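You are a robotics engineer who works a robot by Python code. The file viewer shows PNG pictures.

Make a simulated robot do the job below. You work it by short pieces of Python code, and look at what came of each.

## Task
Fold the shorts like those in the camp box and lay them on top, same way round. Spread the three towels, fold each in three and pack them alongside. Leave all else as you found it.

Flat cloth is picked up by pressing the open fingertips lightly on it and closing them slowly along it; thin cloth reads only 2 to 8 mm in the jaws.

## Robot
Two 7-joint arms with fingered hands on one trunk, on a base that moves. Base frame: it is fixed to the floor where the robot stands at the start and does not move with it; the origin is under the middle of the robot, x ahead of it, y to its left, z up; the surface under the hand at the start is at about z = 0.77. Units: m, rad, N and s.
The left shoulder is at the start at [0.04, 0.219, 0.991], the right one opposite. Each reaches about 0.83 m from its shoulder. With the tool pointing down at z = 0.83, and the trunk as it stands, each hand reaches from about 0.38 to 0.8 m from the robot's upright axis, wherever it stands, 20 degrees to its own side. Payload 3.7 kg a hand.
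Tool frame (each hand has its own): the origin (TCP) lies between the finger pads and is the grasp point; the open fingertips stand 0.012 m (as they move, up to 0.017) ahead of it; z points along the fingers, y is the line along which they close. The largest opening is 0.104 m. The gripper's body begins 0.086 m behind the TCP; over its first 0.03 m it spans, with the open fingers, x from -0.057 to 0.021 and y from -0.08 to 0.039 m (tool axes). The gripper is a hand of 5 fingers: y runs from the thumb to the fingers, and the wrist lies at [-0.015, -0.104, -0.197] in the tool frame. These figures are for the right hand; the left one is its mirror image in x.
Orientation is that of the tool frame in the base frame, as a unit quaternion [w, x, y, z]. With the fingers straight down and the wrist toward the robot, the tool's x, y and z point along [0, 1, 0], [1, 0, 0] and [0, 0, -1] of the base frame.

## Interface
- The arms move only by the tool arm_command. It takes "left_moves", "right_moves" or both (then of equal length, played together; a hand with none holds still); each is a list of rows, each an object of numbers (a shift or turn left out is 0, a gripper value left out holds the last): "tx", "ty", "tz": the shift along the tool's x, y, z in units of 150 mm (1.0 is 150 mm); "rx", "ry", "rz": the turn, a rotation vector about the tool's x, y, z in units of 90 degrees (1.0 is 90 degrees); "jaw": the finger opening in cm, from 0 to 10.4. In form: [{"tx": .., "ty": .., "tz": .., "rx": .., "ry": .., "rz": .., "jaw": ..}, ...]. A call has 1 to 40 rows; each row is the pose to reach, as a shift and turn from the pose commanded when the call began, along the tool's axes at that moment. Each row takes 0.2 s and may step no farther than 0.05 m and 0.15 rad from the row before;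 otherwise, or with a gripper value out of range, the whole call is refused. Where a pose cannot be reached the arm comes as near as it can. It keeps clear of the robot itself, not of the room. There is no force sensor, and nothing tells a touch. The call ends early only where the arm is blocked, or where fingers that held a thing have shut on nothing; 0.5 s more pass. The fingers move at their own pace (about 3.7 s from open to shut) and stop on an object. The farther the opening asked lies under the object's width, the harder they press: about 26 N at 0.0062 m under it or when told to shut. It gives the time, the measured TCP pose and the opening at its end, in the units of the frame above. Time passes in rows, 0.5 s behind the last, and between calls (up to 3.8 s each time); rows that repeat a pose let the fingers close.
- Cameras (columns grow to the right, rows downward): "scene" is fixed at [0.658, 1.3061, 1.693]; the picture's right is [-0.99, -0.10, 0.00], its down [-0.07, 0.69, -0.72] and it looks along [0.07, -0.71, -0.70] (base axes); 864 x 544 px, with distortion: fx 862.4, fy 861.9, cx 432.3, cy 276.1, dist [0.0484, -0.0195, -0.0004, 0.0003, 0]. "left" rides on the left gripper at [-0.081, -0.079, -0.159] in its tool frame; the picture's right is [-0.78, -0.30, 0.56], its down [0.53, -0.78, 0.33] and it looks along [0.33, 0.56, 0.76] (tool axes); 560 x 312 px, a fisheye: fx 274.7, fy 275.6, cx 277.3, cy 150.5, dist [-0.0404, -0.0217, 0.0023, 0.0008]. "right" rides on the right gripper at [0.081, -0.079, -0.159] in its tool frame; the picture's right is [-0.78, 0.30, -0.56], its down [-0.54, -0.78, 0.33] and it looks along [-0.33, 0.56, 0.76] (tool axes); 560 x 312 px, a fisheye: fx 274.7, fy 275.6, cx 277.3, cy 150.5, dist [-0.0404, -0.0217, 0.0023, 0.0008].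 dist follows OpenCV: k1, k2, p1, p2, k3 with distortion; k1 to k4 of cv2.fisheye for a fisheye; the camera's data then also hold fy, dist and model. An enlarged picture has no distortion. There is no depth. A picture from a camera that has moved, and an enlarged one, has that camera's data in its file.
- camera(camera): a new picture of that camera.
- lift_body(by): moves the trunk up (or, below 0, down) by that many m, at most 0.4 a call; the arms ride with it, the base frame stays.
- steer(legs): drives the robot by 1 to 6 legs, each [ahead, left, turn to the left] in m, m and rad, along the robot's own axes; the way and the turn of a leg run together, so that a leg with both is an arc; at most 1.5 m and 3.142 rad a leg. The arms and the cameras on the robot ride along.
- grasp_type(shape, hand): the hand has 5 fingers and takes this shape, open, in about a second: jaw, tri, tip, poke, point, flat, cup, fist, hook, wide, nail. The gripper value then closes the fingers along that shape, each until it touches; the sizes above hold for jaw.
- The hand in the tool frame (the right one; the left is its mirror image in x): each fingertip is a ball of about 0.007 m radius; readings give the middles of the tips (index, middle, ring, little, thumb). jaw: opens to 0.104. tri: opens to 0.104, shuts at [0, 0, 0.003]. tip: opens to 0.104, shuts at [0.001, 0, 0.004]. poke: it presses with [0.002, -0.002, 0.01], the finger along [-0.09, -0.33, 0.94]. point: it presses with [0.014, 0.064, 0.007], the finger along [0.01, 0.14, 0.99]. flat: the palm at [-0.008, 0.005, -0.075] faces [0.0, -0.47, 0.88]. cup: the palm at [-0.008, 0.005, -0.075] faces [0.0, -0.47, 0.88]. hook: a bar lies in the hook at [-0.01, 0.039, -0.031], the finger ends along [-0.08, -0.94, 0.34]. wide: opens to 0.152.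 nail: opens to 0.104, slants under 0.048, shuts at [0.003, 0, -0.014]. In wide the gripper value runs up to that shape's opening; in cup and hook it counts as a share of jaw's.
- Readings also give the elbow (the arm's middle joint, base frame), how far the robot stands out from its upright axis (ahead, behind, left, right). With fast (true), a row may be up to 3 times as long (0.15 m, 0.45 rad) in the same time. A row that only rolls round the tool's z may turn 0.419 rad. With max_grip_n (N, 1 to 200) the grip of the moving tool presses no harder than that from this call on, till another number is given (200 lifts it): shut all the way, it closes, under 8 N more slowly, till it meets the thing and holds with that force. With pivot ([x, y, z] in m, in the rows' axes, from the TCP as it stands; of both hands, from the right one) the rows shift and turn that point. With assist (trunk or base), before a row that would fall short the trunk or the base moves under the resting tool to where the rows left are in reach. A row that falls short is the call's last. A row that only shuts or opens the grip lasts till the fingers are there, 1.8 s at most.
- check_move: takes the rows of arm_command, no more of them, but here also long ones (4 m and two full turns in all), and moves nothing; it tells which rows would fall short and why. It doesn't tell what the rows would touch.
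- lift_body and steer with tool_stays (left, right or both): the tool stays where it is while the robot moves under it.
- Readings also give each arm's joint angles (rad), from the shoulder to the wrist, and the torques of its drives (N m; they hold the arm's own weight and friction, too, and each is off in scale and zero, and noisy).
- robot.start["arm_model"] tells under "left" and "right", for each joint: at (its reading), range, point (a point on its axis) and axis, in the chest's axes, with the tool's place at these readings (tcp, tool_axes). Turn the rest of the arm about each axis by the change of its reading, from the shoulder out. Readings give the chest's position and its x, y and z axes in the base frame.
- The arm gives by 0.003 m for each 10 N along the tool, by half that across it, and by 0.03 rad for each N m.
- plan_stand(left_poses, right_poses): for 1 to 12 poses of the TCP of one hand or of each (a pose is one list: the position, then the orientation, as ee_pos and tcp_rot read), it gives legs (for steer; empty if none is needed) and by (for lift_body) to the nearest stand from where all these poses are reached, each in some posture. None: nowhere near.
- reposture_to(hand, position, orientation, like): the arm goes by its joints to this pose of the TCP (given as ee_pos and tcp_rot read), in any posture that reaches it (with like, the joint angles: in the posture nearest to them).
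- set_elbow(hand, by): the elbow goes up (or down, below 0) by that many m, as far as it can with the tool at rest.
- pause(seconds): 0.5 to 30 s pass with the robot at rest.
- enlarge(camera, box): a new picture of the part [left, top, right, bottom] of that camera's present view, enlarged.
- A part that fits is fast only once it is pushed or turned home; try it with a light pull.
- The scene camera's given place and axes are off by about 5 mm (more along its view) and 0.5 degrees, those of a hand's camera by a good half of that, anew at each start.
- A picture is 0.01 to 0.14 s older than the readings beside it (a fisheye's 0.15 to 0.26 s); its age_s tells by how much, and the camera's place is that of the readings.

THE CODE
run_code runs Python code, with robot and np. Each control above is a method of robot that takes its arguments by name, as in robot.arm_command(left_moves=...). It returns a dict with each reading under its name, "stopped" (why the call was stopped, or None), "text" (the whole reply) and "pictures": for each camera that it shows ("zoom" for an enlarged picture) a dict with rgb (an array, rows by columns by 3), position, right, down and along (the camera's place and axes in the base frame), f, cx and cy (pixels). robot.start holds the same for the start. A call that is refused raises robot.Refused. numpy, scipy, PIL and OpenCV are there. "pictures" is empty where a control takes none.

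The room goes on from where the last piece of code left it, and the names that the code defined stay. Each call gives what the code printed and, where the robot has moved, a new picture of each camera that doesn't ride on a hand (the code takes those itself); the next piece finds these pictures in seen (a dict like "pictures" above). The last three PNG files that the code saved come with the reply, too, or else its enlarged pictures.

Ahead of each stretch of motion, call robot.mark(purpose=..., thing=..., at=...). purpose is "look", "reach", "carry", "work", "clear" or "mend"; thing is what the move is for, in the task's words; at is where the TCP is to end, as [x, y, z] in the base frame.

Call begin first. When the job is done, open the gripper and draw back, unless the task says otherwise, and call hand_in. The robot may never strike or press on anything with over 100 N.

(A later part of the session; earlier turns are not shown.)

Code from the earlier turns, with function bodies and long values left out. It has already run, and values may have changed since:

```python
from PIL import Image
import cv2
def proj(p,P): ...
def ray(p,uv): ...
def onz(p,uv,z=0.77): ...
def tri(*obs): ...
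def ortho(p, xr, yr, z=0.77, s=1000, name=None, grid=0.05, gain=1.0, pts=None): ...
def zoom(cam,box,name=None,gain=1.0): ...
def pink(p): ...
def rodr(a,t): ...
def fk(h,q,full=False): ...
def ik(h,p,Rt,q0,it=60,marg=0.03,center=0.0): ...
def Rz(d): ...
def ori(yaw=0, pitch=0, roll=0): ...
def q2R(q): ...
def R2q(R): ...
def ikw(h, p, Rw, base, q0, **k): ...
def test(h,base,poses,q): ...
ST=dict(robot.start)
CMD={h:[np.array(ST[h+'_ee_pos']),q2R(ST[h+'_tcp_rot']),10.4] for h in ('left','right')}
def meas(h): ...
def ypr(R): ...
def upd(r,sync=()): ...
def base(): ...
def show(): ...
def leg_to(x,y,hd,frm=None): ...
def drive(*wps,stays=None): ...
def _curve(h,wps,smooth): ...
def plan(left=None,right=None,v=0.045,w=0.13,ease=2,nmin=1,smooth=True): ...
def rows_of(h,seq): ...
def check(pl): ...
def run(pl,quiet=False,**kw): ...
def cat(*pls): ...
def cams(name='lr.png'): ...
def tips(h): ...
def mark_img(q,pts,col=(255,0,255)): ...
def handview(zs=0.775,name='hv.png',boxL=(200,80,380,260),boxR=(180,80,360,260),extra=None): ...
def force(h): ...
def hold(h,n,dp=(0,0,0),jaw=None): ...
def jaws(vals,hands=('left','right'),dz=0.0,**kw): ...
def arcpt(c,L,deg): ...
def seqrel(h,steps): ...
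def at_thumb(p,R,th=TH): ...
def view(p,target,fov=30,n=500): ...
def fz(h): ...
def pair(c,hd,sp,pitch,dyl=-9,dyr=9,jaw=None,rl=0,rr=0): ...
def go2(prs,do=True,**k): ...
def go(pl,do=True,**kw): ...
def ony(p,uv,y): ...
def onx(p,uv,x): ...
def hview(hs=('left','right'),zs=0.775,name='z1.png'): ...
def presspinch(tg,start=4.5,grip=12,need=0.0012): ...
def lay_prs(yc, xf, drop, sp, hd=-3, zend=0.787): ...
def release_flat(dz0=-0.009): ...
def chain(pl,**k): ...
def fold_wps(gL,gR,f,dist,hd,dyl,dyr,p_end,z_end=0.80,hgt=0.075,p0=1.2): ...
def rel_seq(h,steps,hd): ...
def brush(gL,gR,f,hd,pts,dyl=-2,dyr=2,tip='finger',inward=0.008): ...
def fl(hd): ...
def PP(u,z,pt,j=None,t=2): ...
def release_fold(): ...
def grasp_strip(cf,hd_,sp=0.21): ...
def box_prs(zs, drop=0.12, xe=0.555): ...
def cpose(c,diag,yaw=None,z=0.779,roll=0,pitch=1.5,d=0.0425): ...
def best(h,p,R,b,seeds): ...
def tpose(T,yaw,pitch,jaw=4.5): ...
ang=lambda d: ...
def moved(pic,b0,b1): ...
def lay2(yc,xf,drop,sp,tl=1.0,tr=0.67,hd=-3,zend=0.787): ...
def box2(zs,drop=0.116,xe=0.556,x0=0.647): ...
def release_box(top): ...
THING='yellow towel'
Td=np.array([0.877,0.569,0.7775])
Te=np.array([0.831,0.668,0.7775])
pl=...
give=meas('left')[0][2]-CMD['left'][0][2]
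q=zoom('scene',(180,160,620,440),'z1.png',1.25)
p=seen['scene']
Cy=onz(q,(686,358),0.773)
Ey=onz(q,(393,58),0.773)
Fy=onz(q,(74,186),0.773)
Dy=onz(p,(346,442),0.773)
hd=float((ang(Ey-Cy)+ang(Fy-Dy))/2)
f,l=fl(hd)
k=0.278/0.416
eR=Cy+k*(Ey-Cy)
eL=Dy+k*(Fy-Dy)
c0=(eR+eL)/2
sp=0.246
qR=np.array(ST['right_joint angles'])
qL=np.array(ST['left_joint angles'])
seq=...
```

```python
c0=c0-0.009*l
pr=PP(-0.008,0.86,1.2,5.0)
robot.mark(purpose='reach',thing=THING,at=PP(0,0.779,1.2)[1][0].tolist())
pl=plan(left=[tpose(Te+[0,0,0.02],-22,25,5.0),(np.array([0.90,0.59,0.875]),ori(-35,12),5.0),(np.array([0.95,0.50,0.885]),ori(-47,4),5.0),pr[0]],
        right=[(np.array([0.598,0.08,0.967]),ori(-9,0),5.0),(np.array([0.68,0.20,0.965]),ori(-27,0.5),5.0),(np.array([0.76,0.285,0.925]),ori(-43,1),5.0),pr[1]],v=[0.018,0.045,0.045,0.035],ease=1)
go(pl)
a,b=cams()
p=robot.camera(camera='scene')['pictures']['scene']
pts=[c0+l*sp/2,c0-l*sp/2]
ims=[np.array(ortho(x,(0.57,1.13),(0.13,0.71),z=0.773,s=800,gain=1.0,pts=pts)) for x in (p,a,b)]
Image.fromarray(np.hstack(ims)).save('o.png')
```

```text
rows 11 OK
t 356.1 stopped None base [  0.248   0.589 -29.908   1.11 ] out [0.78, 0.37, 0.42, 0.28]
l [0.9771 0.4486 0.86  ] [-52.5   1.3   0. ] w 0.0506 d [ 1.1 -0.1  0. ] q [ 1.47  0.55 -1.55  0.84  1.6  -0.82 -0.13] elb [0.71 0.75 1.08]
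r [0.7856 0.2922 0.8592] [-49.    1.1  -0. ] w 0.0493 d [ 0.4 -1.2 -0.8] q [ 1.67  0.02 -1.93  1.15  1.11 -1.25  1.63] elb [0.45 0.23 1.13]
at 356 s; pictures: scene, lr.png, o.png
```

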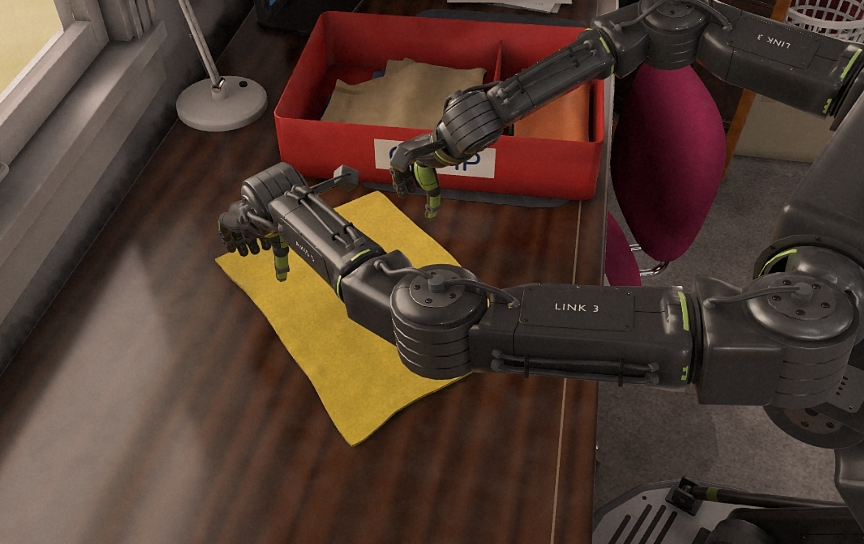

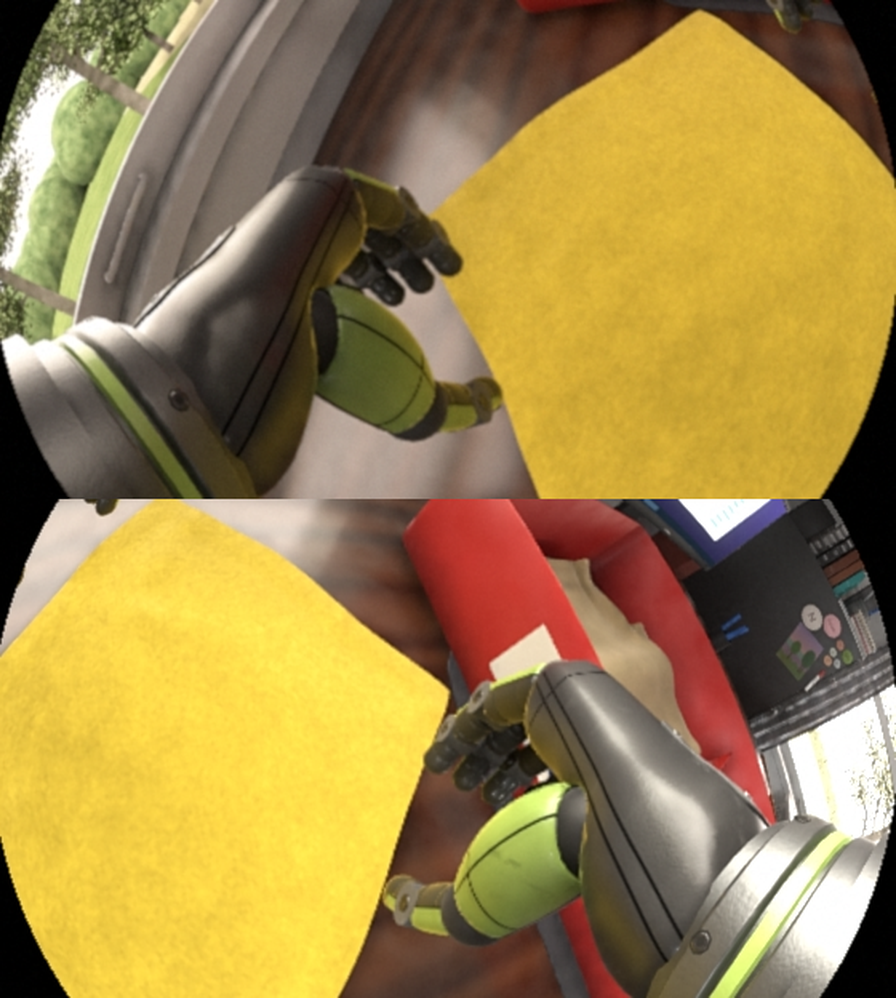

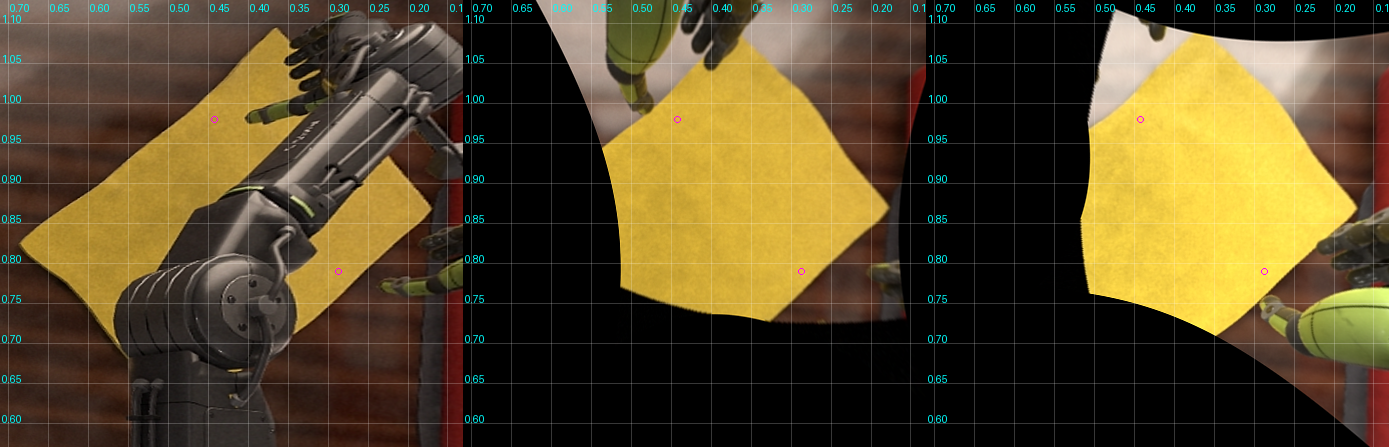

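```python
def edge_along(pic,P0,d,lo,hi):
    t=np.arange(lo,hi,0.0005); P=P0+t[:,None]*d; P[:,2]=0.773
    uv=proj(pic,P).astype(np.float32); c=cv2.remap(pic['rgb'],uv[None,:,0],uv[None,:,1],cv2.INTER_LINEAR)[0].astype(float)
    m=(c[:,1]-c[:,2])/(c[:,1]+1)>0.45
    i=np.argmax(~m); return round(float(t[i]),4)
for nm,pic in (('L',a),('R',b)):
    print(nm,'left',edge_along(pic,c0,l,0.1,0.2),'right',edge_along(pic,c0,-l,0.1,0.2),'far',[edge_along(pic,c0+v*l,f,0.05,0.2) for v in (-0.11,0,0.11)])
```

```text
L left 0.153 right 0.146 far [0.1425, 0.1435, 0.133]
R left 0.15 right 0.1475 far [0.1455, 0.146, 0.138]
at 356 s; pictures: none, as the robot has not moved
```

```python
c0=c0+0.004*f+0.002*l
pr=PP(0,0.779,1.2,5.0)
robot.mark(purpose='reach',thing=THING,at=pr[1][0].tolist())
if go2([PP(0,0.805,1.2,5.0)],v=0.028,ease=1):
    presspinch({'left':pr[0][:2],'right':pr[1][:2]},start=5.0,grip=11)
qs=hview(('left','right'),0.775)
```

```text
rows 3 OK
t 357.3 stopped None base [  0.248   0.589 -29.908   1.107] out [0.79, 0.38, 0.39, 0.28]
l [0.9859 0.4406 0.8048] [-52.5   1.3   0. ] w 0.0506 d [ 0.7 -0.  -0.2] q [ 1.37  0.44 -1.5   0.63  1.65 -0.76 -0.28] elb [0.7  0.71 1.05]
r [0.7945 0.284  0.8053] [-49.    1.2  -0.1] w 0.0493 d [ 0.2 -1.4  0.3] q [ 1.54 -0.01 -1.93  1.03  1.02 -1.19  1.61] elb [0.45 0.24 1.09]
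give {'left': np.float64(4.3), 'right': np.float64(3.6)} {'left': np.float64(0.7833), 'right': np.float64(0.7826)}
t 360.5 stopped None base [  0.247   0.589 -29.908   1.109] out [0.78, 0.38, 0.38, 0.28]
l [0.9869 0.4393 0.7816] [-52.5   1.7   0. ] w 0.0155 d [ 1.7 -1.3  3.1] q [ 1.32  0.39 -1.47  0.53  1.68 -0.73 -0.37] elb [0.69 0.7  1.04]
r [0.795  0.2834 0.7816] [-49.    1.5  -0.2] w 0.0164 d [ 0.7 -2.   3.1] q [ 1.44 -0.02 -1.85  0.98  0.9  -1.2   1.59] elb [0.45 0.24 1.06]
left [[-0.0052, 0.011, 0.0028], [0.0105, 0.0121, 0.0029], [0.0272, 0.0094, 0.0001], [0.0434, 0.0127, -0.0116], [-0.0009, -0.0078, 0.0003]]
right [[0.0062, 0.0138, 0.0025], [-0.0112, 0.0143, 0.0029], [-0.0263, 0.011, 0.0011], [-0.0433, 0.0139, -0.0124], [0.0009, -0.007, 0.0004]]
at 360 s; pictures: scene, z1.png
```

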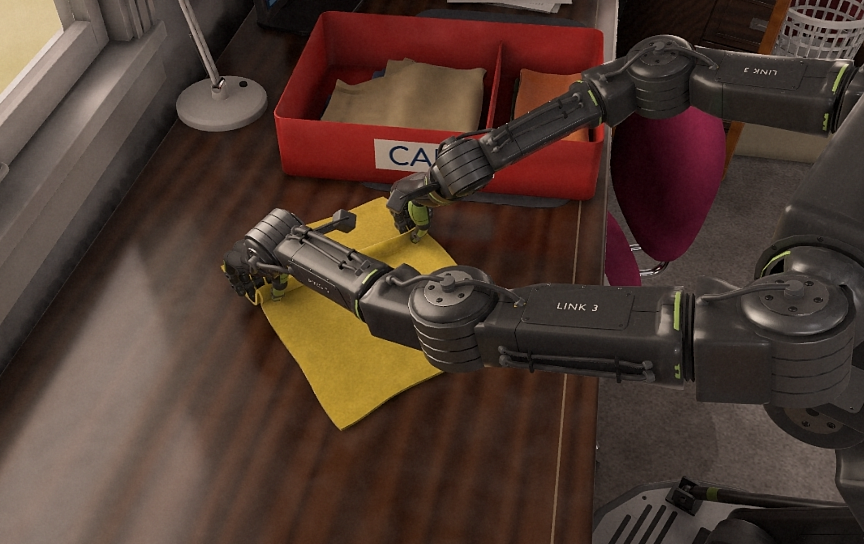

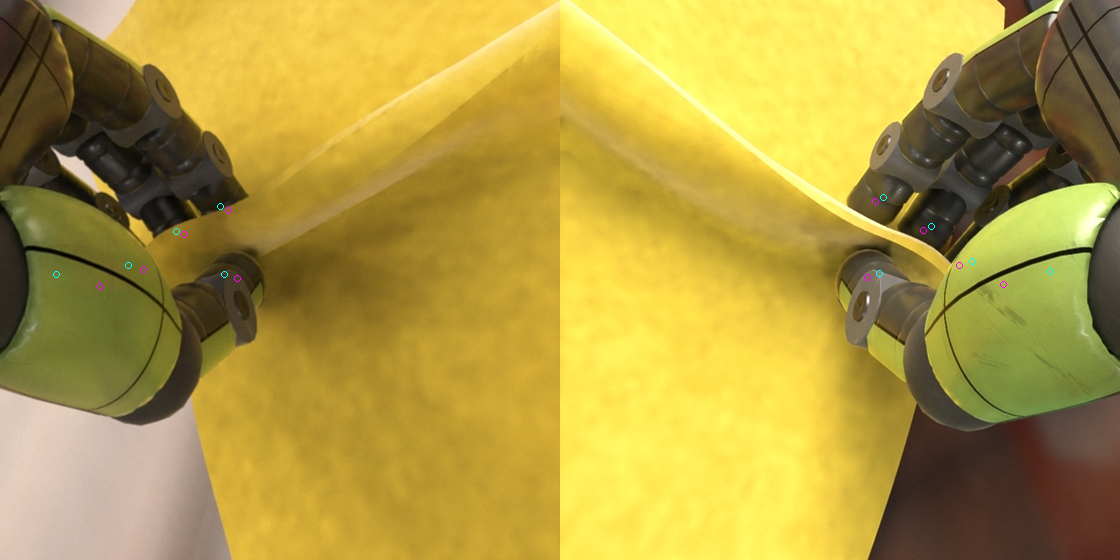

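```python
sp=0.248
prs=[PP(-0.005,0.81,1),PP(-0.03,0.93,3),PP(0,1.057,6)]
robot.mark(purpose='work',thing=THING,at=prs[-1][1][0].tolist())
go2(prs,v=[0.02,0.035,0.03],ease=1)
a,b=cams()
def ortho_uv(pic,ur,vr,z,s=1400,gain=1.0):
    # view in the towel's frame: up = f, left = l
    o=moved(pic,(c0[0],c0[1],hd),(0,0,0)); return ortho(o,ur,vr,z=z,s=s,gain=gain)
ims=[np.array(ortho_uv(x,(-0.12,0.12),(-0.2,0.2),0.785,gain=1.2)) for x in (a,b)]
Image.fromarray(np.hstack(ims)).save('o.png')
```

```text
rows 11 OK
t 364.0 stopped None base [  0.249   0.589 -29.908   1.11 ] out [0.77, 0.37, 0.42, 0.27]
l [0.9861 0.4418 1.0559] [-52.7   6.1   0.1] w 0.0052 d [ 0.2  0.6 -1.1] q [ 1.77  0.5  -1.47  0.74  1.66 -1.09 -0.17] elb [0.7  0.73 1.17]
r [0.7941 0.2843 1.0569] [-48.7   6.    0.1] w 0.0094 d [ 0.6 -0.5 -0.1] q [ 1.88  0.03 -1.63  1.08  1.13 -1.52  1.36] elb [0.44 0.24 1.21]
at 365 s; pictures: scene, lr.png, o.png
```

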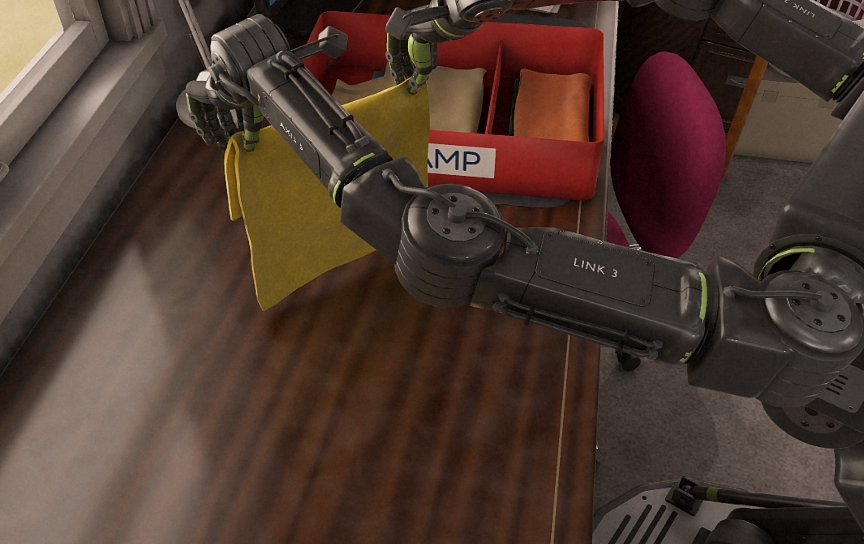

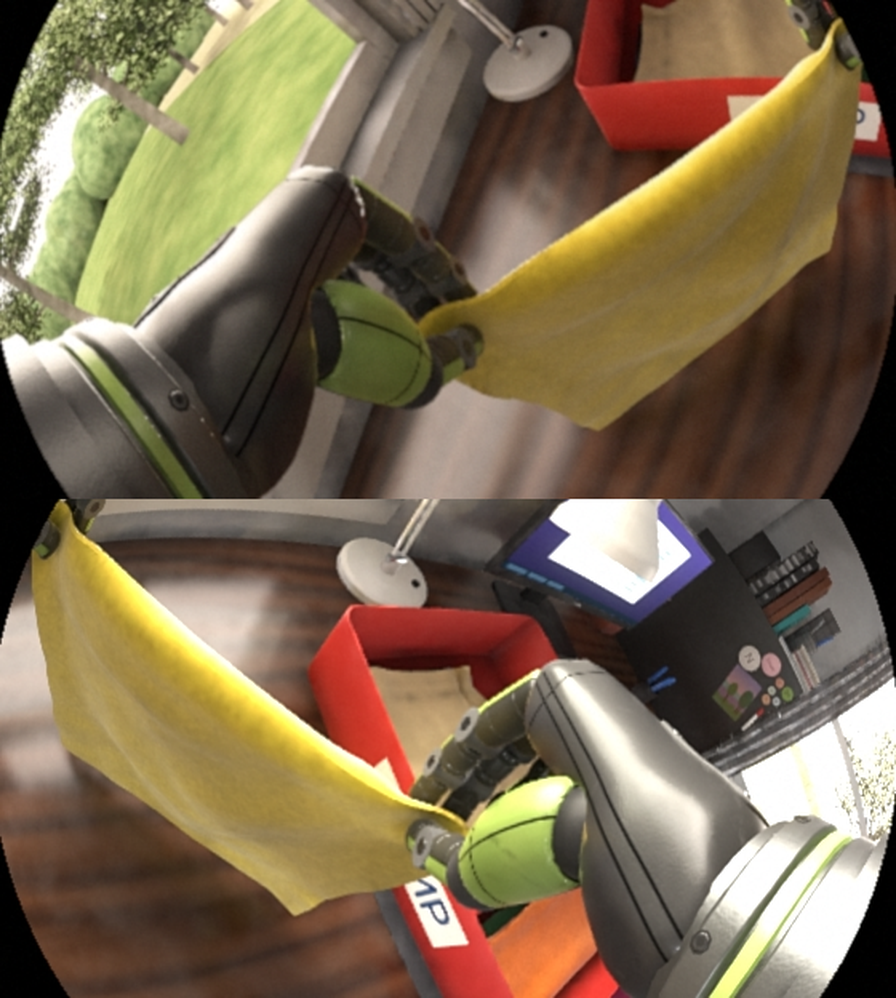

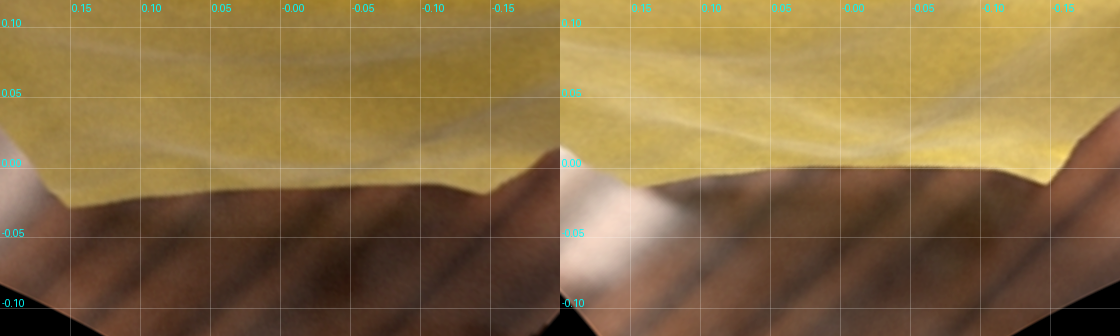

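```python
prs=[PP(-0.022,1.037,5),PP(-0.062,1.016,4),PP(-0.122,0.961,2),PP(-0.170,0.909,0)]
robot.mark(purpose='work',thing=THING,at=prs[-1][1][0].tolist())
go2(prs,v=[0.02,0.025,0.025,0.022],ease=1)
a,b=cams()
q=zoom('scene',(220,170,560,400),'z1.png',1.3)
ims=[np.array(ortho_uv(x,(-0.22,0.04),(-0.2,0.2),0.773,gain=1.1)) for x in (a,b)]
Image.fromarray(np.hstack(ims)).save('o.png')
```

```text
rows 11 OK
t 369.2 stopped None base [  0.248   0.59  -29.908   1.109] out [0.61, 0.38, 0.56, 0.27]
l [0.8791 0.5738 0.9078] [-52.9   0.   -0.3] w 0.0052 d [ 0.4  0.7 -1.2] q [ 1.61  1.1  -1.62  1.64  1.48 -0.91  0.19] elb [0.67 0.91 1.11]
r [0.6868 0.4158 0.909 ] [-48.9  -0.1   0. ] w 0.0092 d [ 0.5 -0.9  0. ] q [ 1.71  0.01 -1.72  1.64  1.1  -1.66  1.96] elb [0.45 0.24 1.15]
at 370 s; pictures: scene, lr.png, z1.png, o.png
```

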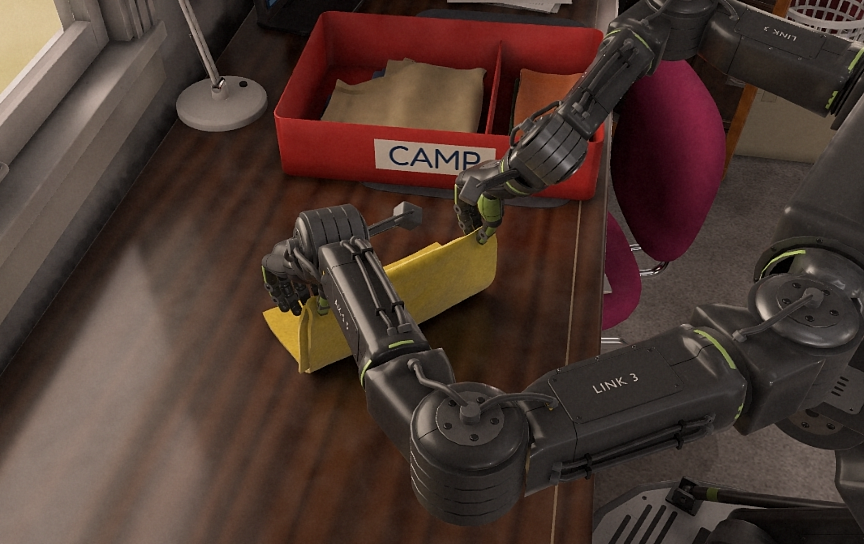

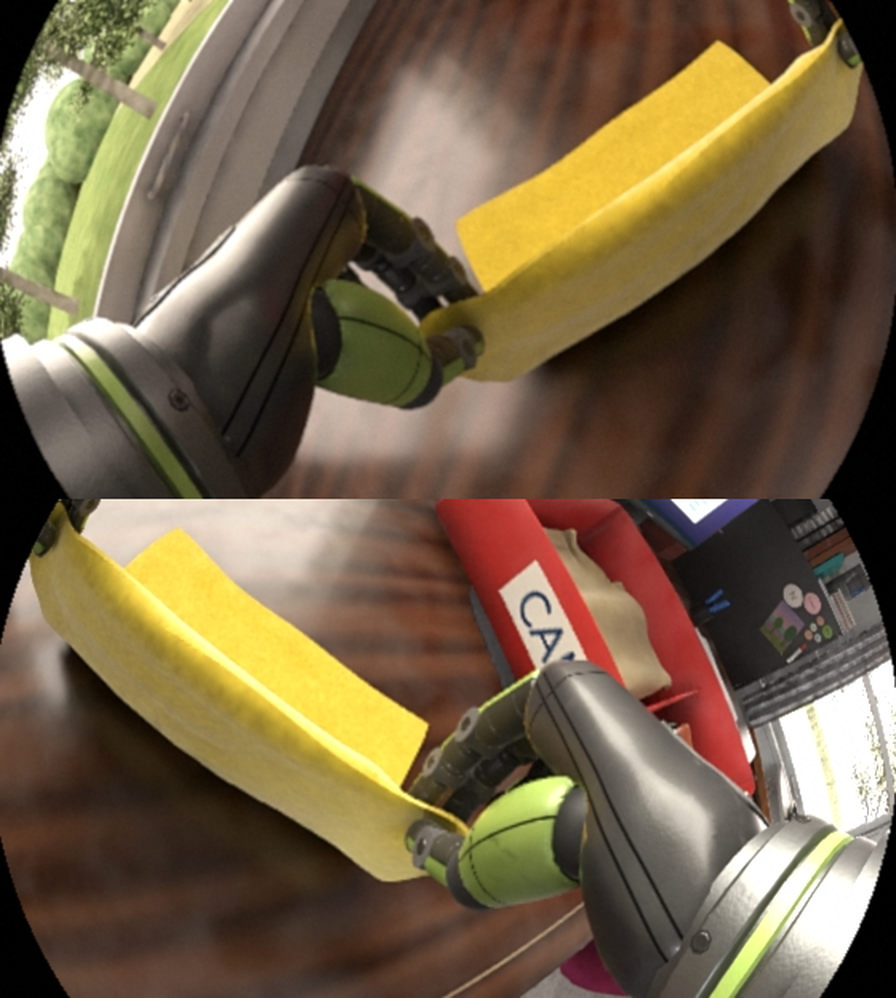

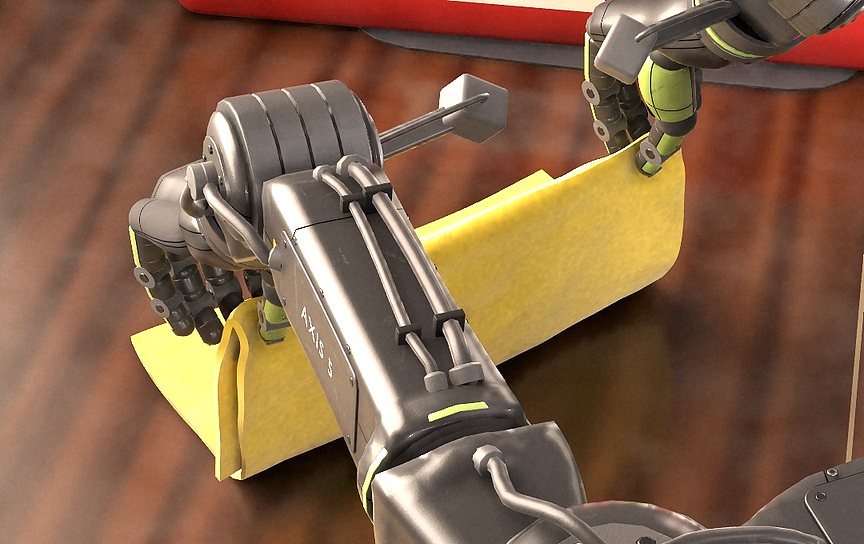

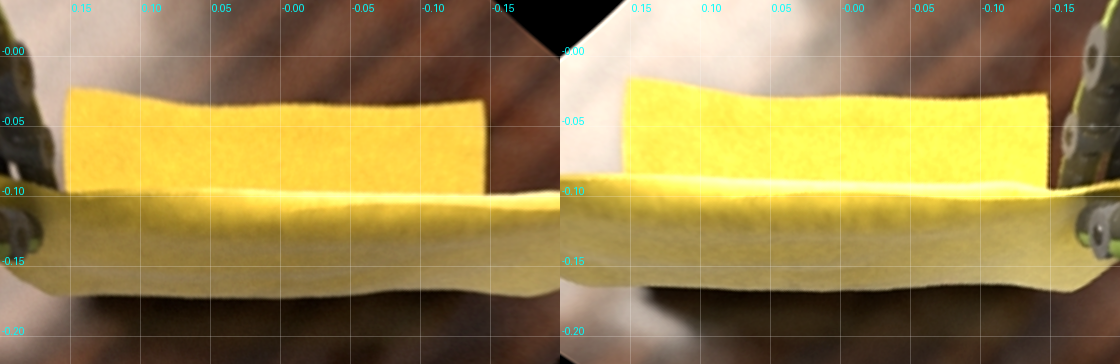

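```python
c0=c0+0.002*l
prs=[PP(-0.158,0.899,-1),PP(-0.107,0.859,-5),PP(-0.045,0.802,-12)]
robot.mark(purpose='work',thing=THING,at=prs[-1][1][0].tolist())
go2(prs,v=[0.015,0.022,0.02],ease=1)
a,b=cams()
q=zoom('scene',(220,170,560,400),'z1.png',1.3)
ims=[np.array(ortho_uv(x,(-0.22,0.04),(-0.2,0.2),0.785,gain=1.0)) for x in (a,b)]
Image.fromarray(np.hstack(ims)).save('o.png')
```

```text
rows 10 OK
t 372.3 stopped None base [  0.249   0.589 -29.908   1.11 ] out [0.74, 0.37, 0.39, 0.27]
l [0.9604 0.4773 0.8014] [-52.9 -12.    0. ] w 0.005 d [ 1.3 -0.1 -0.6] q [ 1.42  0.43 -1.57  0.61  1.65 -0.99 -0.25] elb [0.7  0.71 1.06]
r [0.767  0.3199 0.8014] [-48.8 -12.1   0. ] w 0.0086 d [ 0.3 -1.  -0.6] q [ 1.48  0.01 -1.74  1.02  1.14 -1.3   1.46] elb [0.45 0.24 1.08]
at 372 s; pictures: scene, lr.png, z1.png, o.png
```

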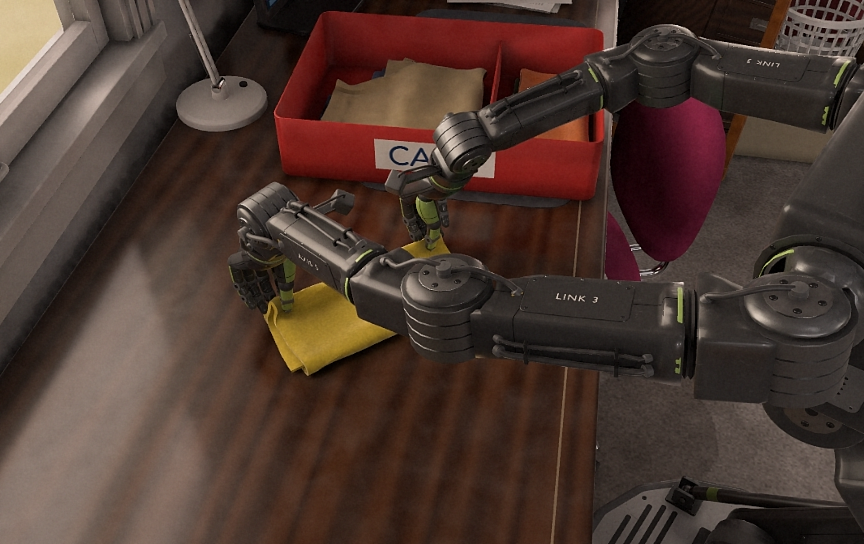

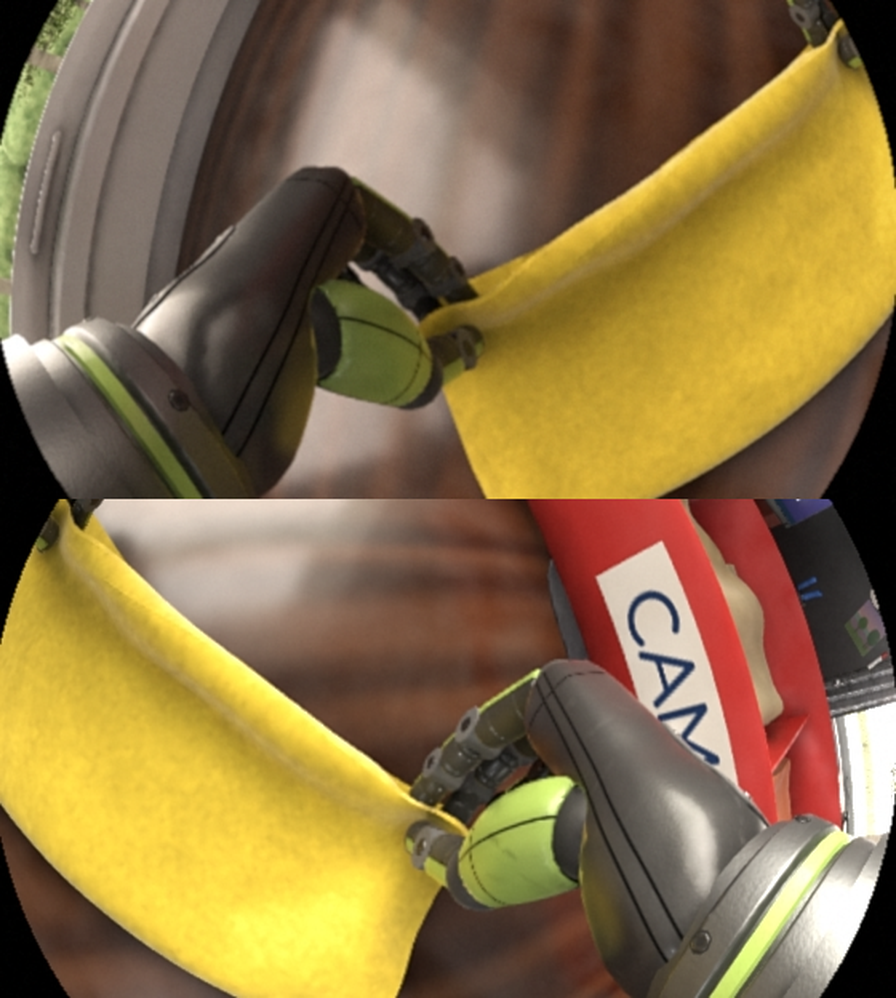

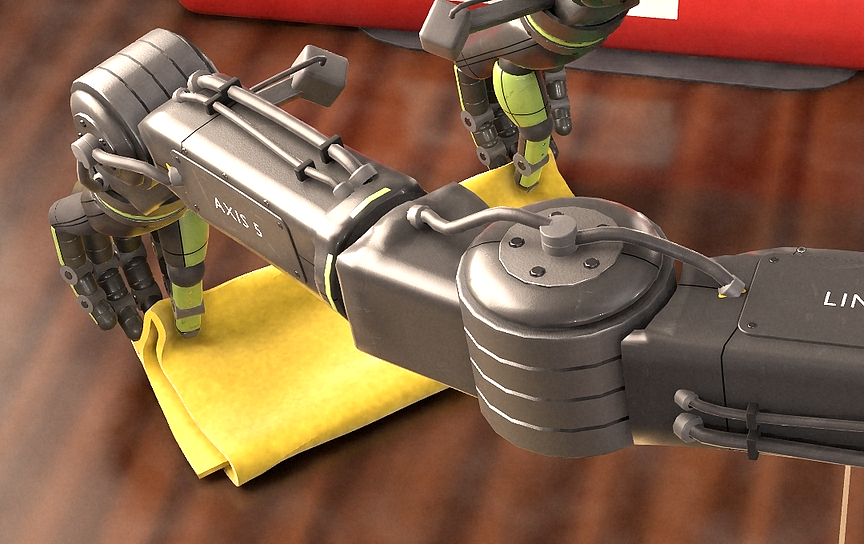

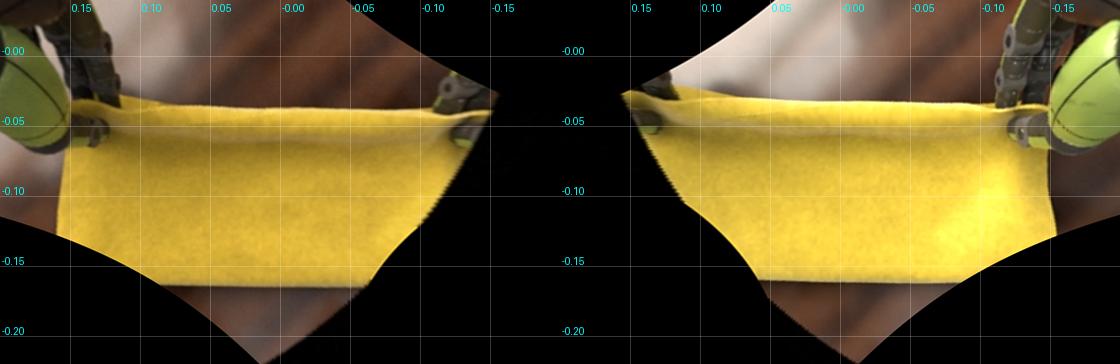

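```python
sp=0.23
pr=PP(-0.137,0.875,8,5.5,t=4)
robot.mark(purpose='clear',thing=THING,at=pr[1][0].tolist())
go(chain(release_fold(),left=[pr[0]],right=[pr[1]],ease=1))
a,b=cams()
q=zoom('scene',(220,200,560,430),'z1.png',1.3)
ims=[np.array(ortho_uv(x,(-0.22,0.04),(-0.2,0.2),0.78,gain=1.0)) for x in (a,b)]
Image.fromarray(np.hstack(ims)).save('o.png')
```

```text
rows 9 OK
t 376.0 stopped None base [  0.248   0.59  -29.908   1.109] out [0.65, 0.38, 0.55, 0.27]
l [0.894  0.5437 0.8746] [-54.8   8.2  -0.1] w 0.0535 d [-0.1  0.6 -0.4] q [ 1.48  1.07 -1.61  1.61  1.38 -0.67  0.19] elb [0.67 0.9  1.09]
r [0.716  0.3978 0.8752] [-47.1   8.    0. ] w 0.0535 d [ 0.4 -0.2  0.2] q [ 1.64 -0.02 -1.81  1.58  0.9  -1.61  1.96] elb [0.46 0.24 1.13]
at 376 s; pictures: scene, lr.png, z1.png, o.png
```

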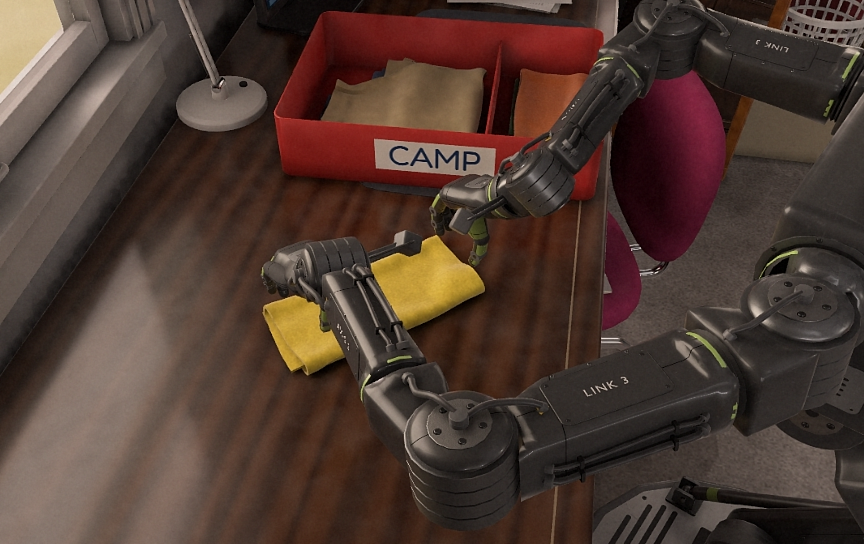

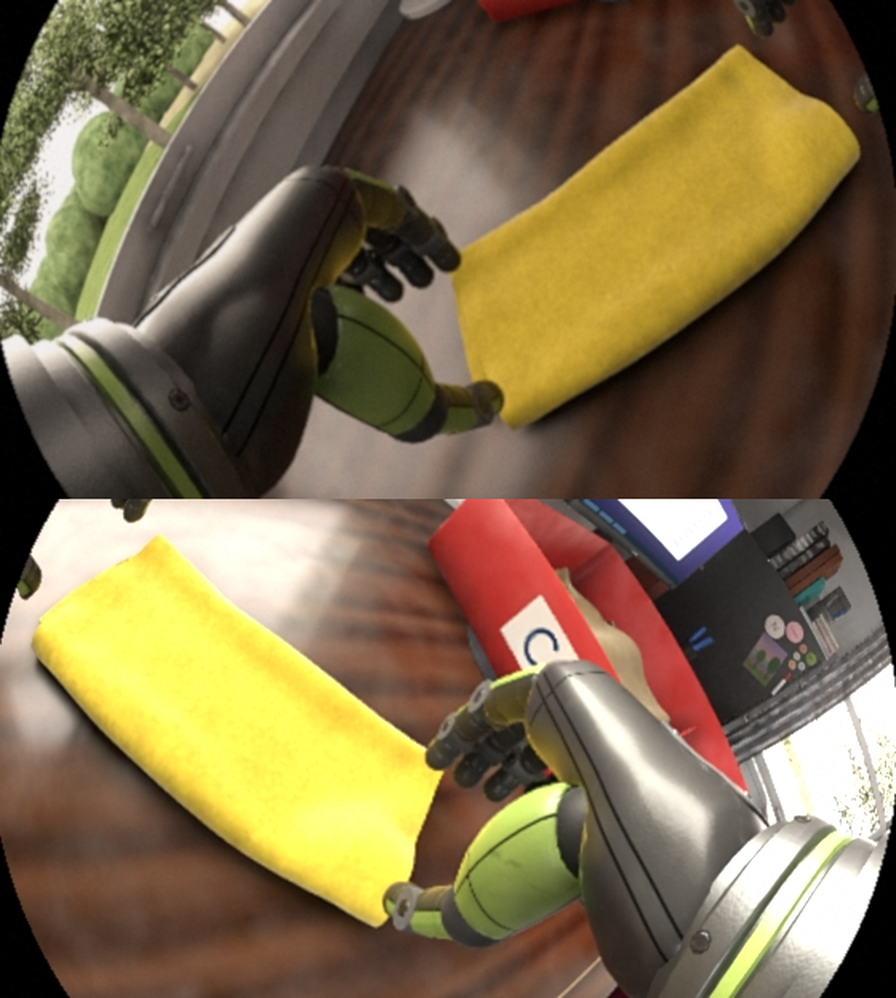

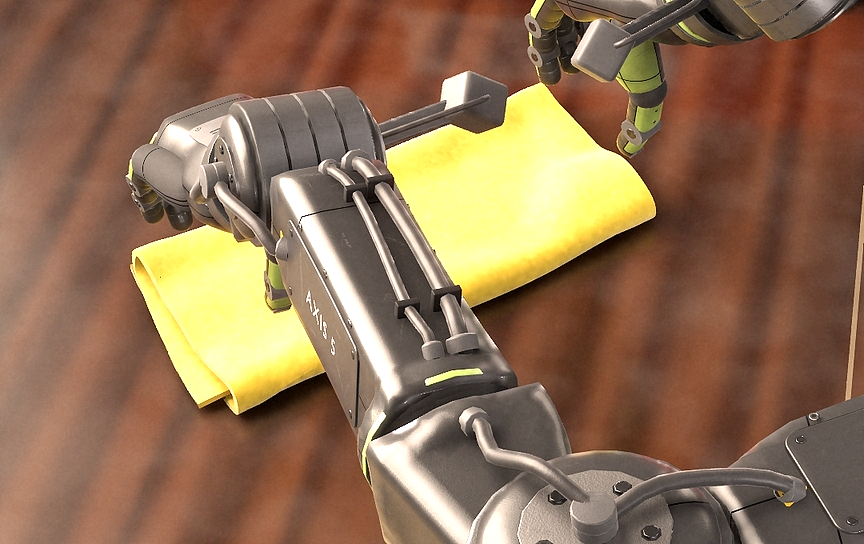

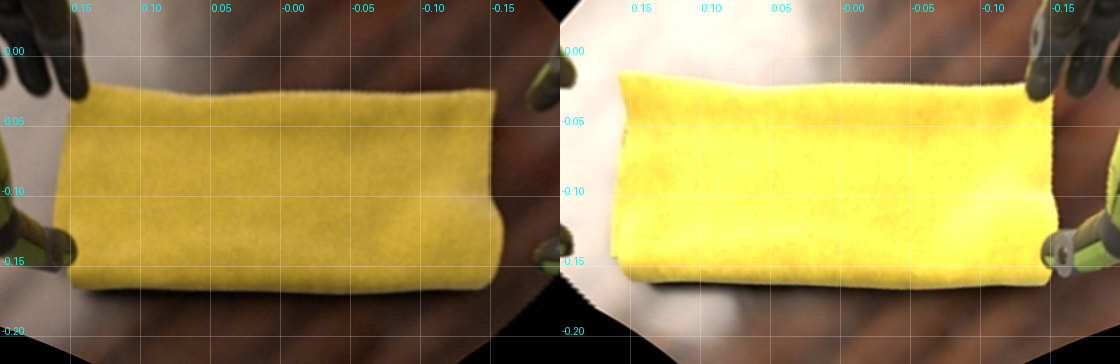

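```python
cf=c0-0.165*f+0.001*l
cs=grasp_strip(cf[:2],hd)
qs=hview(('left','right'),0.78)
```

```text
rows 3 OK
t 377.7 stopped None base [  0.248   0.59  -29.908   1.109] out [0.64, 0.38, 0.55, 0.27]
l [0.8847 0.5407 0.8118] [-55.7  10.    0. ] w 0.0547 d [ 0.1  0.2 -0.2] q [ 1.37  1.05 -1.68  1.6   1.26 -0.48  0.26] elb [0.67 0.9  1.07]
r [0.7218 0.4069 0.8119] [-45.9  10.    0. ] w 0.0535 d [ 0.2 -1.1 -0.1] q [ 1.37 -0.04 -1.74  1.5   0.59 -1.66  1.89] elb [0.45 0.25 1.04]
give {'left': np.float64(6.3), 'right': np.float64(5.3)} {'left': np.float64(0.7873), 'right': np.float64(0.7863)}
t 382.3 stopped None base [  0.247   0.59  -29.908   1.108] out [0.64, 0.38, 0.55, 0.27]
l [0.8859 0.5375 0.785 ] [-55.9  10.6   0. ] w 0.0203 d [ 1.3 -3.   4.5] q [ 1.32  1.02 -1.69  1.55  1.23 -0.41  0.26] elb [0.67 0.9  1.06]
r [0.7227 0.4059 0.7844] [-46.   10.5  -0. ] w 0.0187 d [ 1.1 -2.1  3.9] q [ 1.21 -0.04 -1.65  1.45  0.41 -1.67  1.8 ] elb [0.44 0.26 1.  ]
left [[-0.006, 0.017, 0.0029], [0.0116, 0.0183, 0.004], [0.0278, 0.0138, 0.0005], [0.0437, 0.017, -0.0119], [0.0003, -0.0068, -0.0002]]
right [[0.0059, 0.0166, 0.0041], [-0.0114, 0.0169, 0.0041], [-0.0277, 0.013, 0.0008], [-0.0419, 0.0144, -0.0129], [0.0025, -0.007, -0.0005]]
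at 382 s; pictures: scene, z1.png
```

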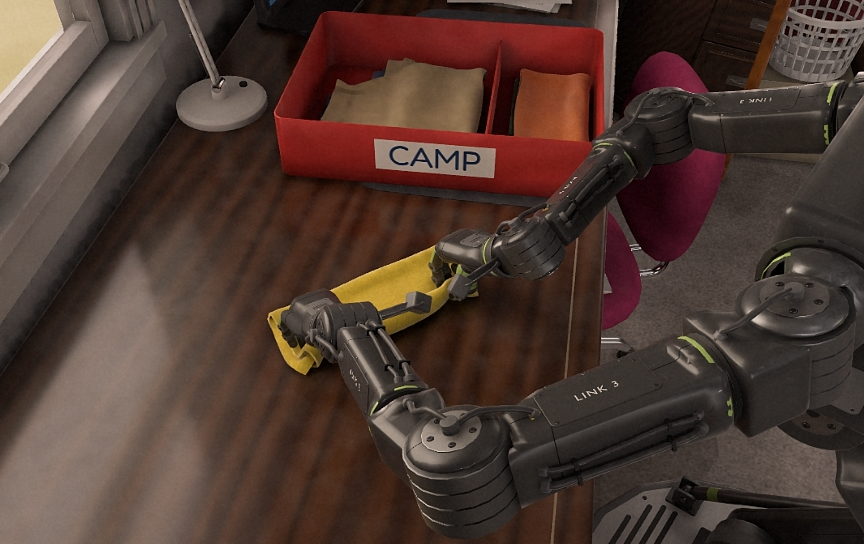

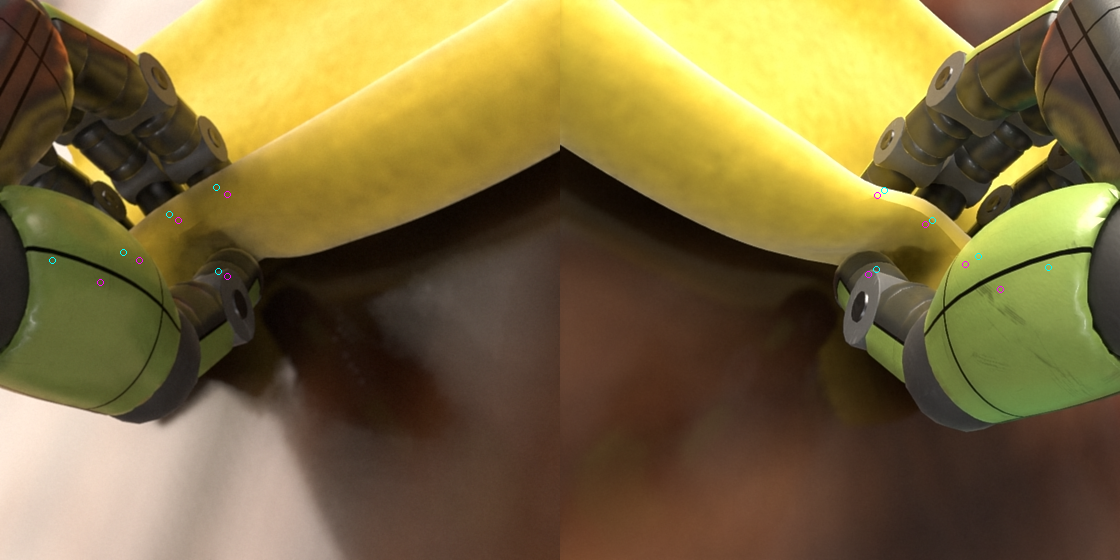

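```python
robot.mark(purpose='carry',thing=THING,at=[0.552,-0.127,0.842])
prs=[pair(cs+0.003*f+[0,0,0.81],hd,0.21,10,-5,5),pair(cs+0.03*f+[-0.01,-0.01,0.93],-45,0.21,10,-6,6),pair((0.75,0.35,1.03),-29,0.21,10,-7,5),pair((0.68,0.225,1.045),-15,0.21,10,-7,5)]
go2(prs,v=[0.018,0.035,0.04,0.04],ease=1)
a,b=cams()
q=zoom('scene',(380,20,620,240),'z1.png',1.3)
```

```text
rows 14 OK
t 386.4 stopped None base [  0.246   0.587 -29.908   1.108] out [0.64, 0.38, 0.34, 0.52]
l [0.7078 0.3261 1.044 ] [-22.1  10.1   0.2] w 0.0139 d [ 0.6 -0.3 -1. ] q [ 1.87  0.28 -1.56  1.72  1.05 -1.62  1.54] elb [0.68 0.67 1.2 ]
r [0.6522 0.1227 1.0449] [-10.   10.   -0.2] w 0.0157 d [-0.6 -0.9 -0.1] q [ 1.51  0.84 -1.11  1.68  1.21 -1.25  0.46] elb [0.25 0.07 1.1 ]
at 387 s; pictures: scene, lr.png, z1.png
```

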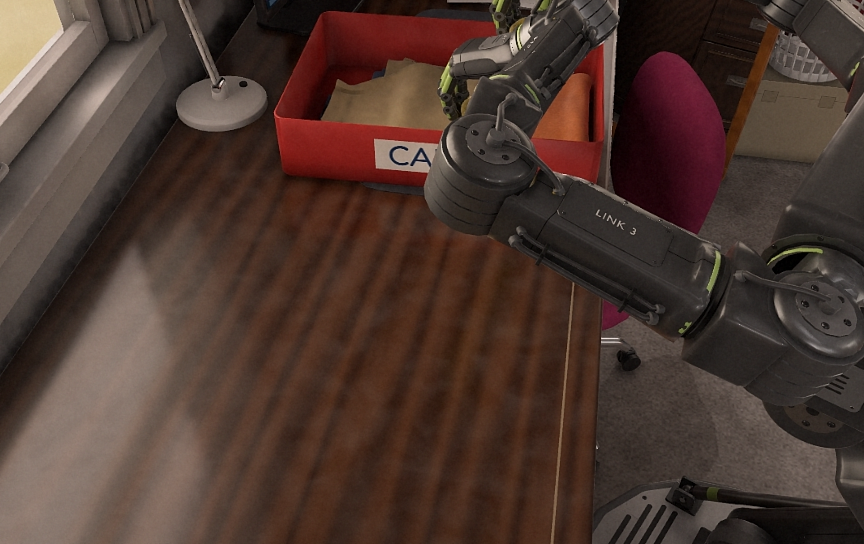

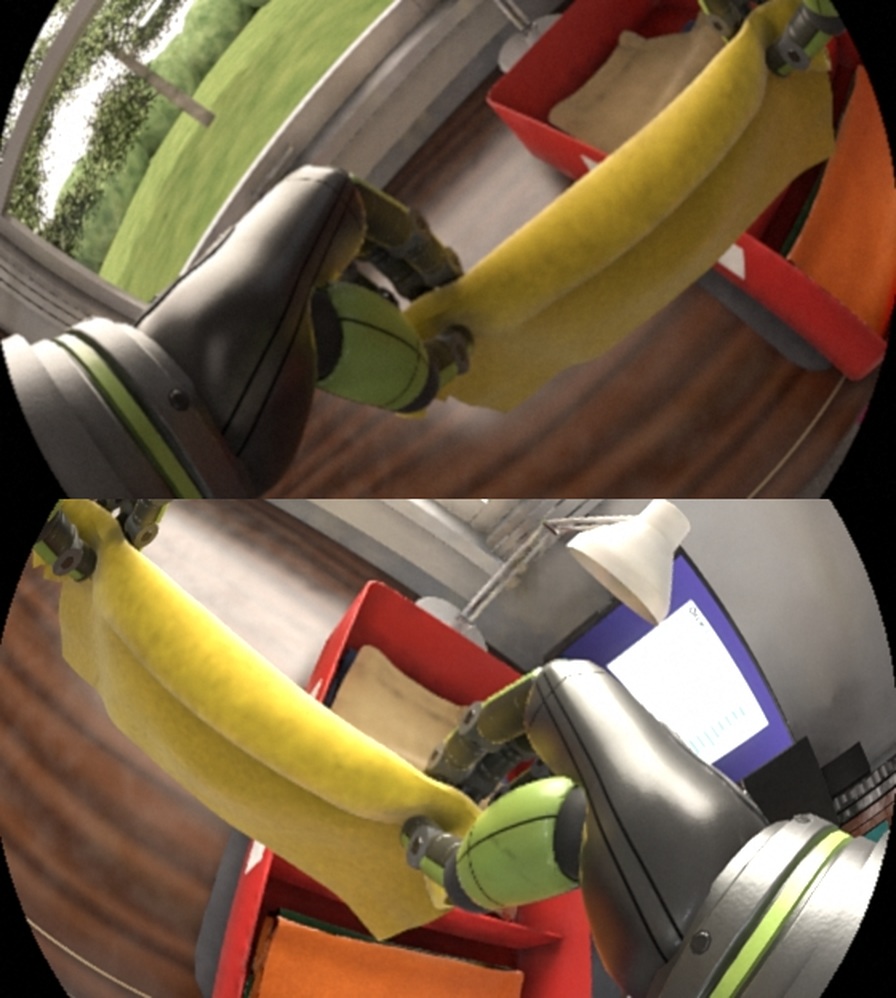

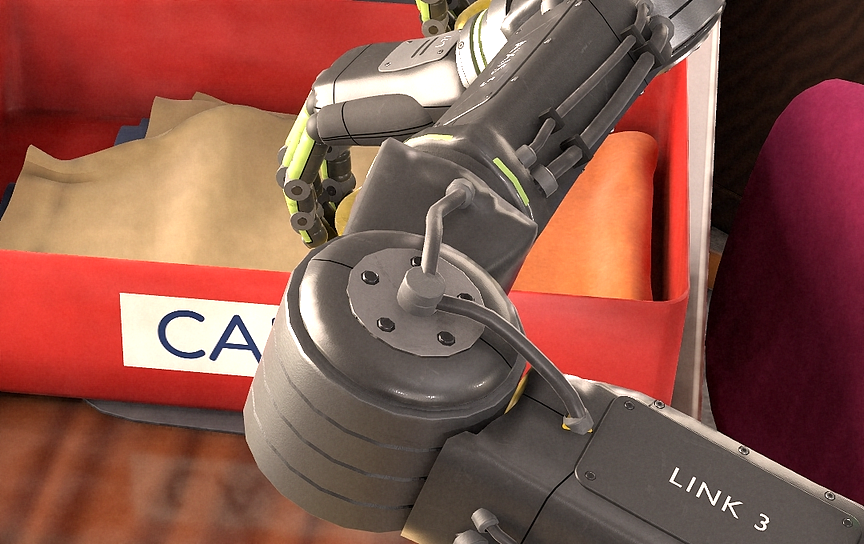

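```python
print(tri((a,(833/1.6,155/1.6)),(b,(382/1.6,441/1.6))),tri((a,(507/1.6,411/1.6)),(b,(63/1.6,156/1.6))))
r=drive((0.138,0.333,-20.5)); show()
a,b=cams()
q=zoom('scene',(440,0,640,170),'z1.png',1.4)
```

```text
(array([0.6264, 0.0701, 0.9092]), [0.003, 0.003]) (array([0.7205, 0.3678, 0.9202]), [0.0007, 0.0007])
t 389.7 stopped None base [  0.142   0.332 -20.569   1.108] out [0.64, 0.38, 0.34, 0.52]
l [0.6403 0.1508 1.0446] [-12.4  10.1   0.3] w 0.0137 d [0. 0. 0.] q [ 1.87  0.28 -1.56  1.72  1.05 -1.62  1.54] elb [0.56 0.49 1.2 ]
r [ 0.6207 -0.0592  1.0445] [-0.6 10.1 -0.1] w 0.0157 d [0. 0. 0.] q [ 1.51  0.84 -1.11  1.68  1.21 -1.25  0.46] elb [ 0.23 -0.17  1.1 ]
at 391 s; pictures: scene, lr.png, z1.png
```

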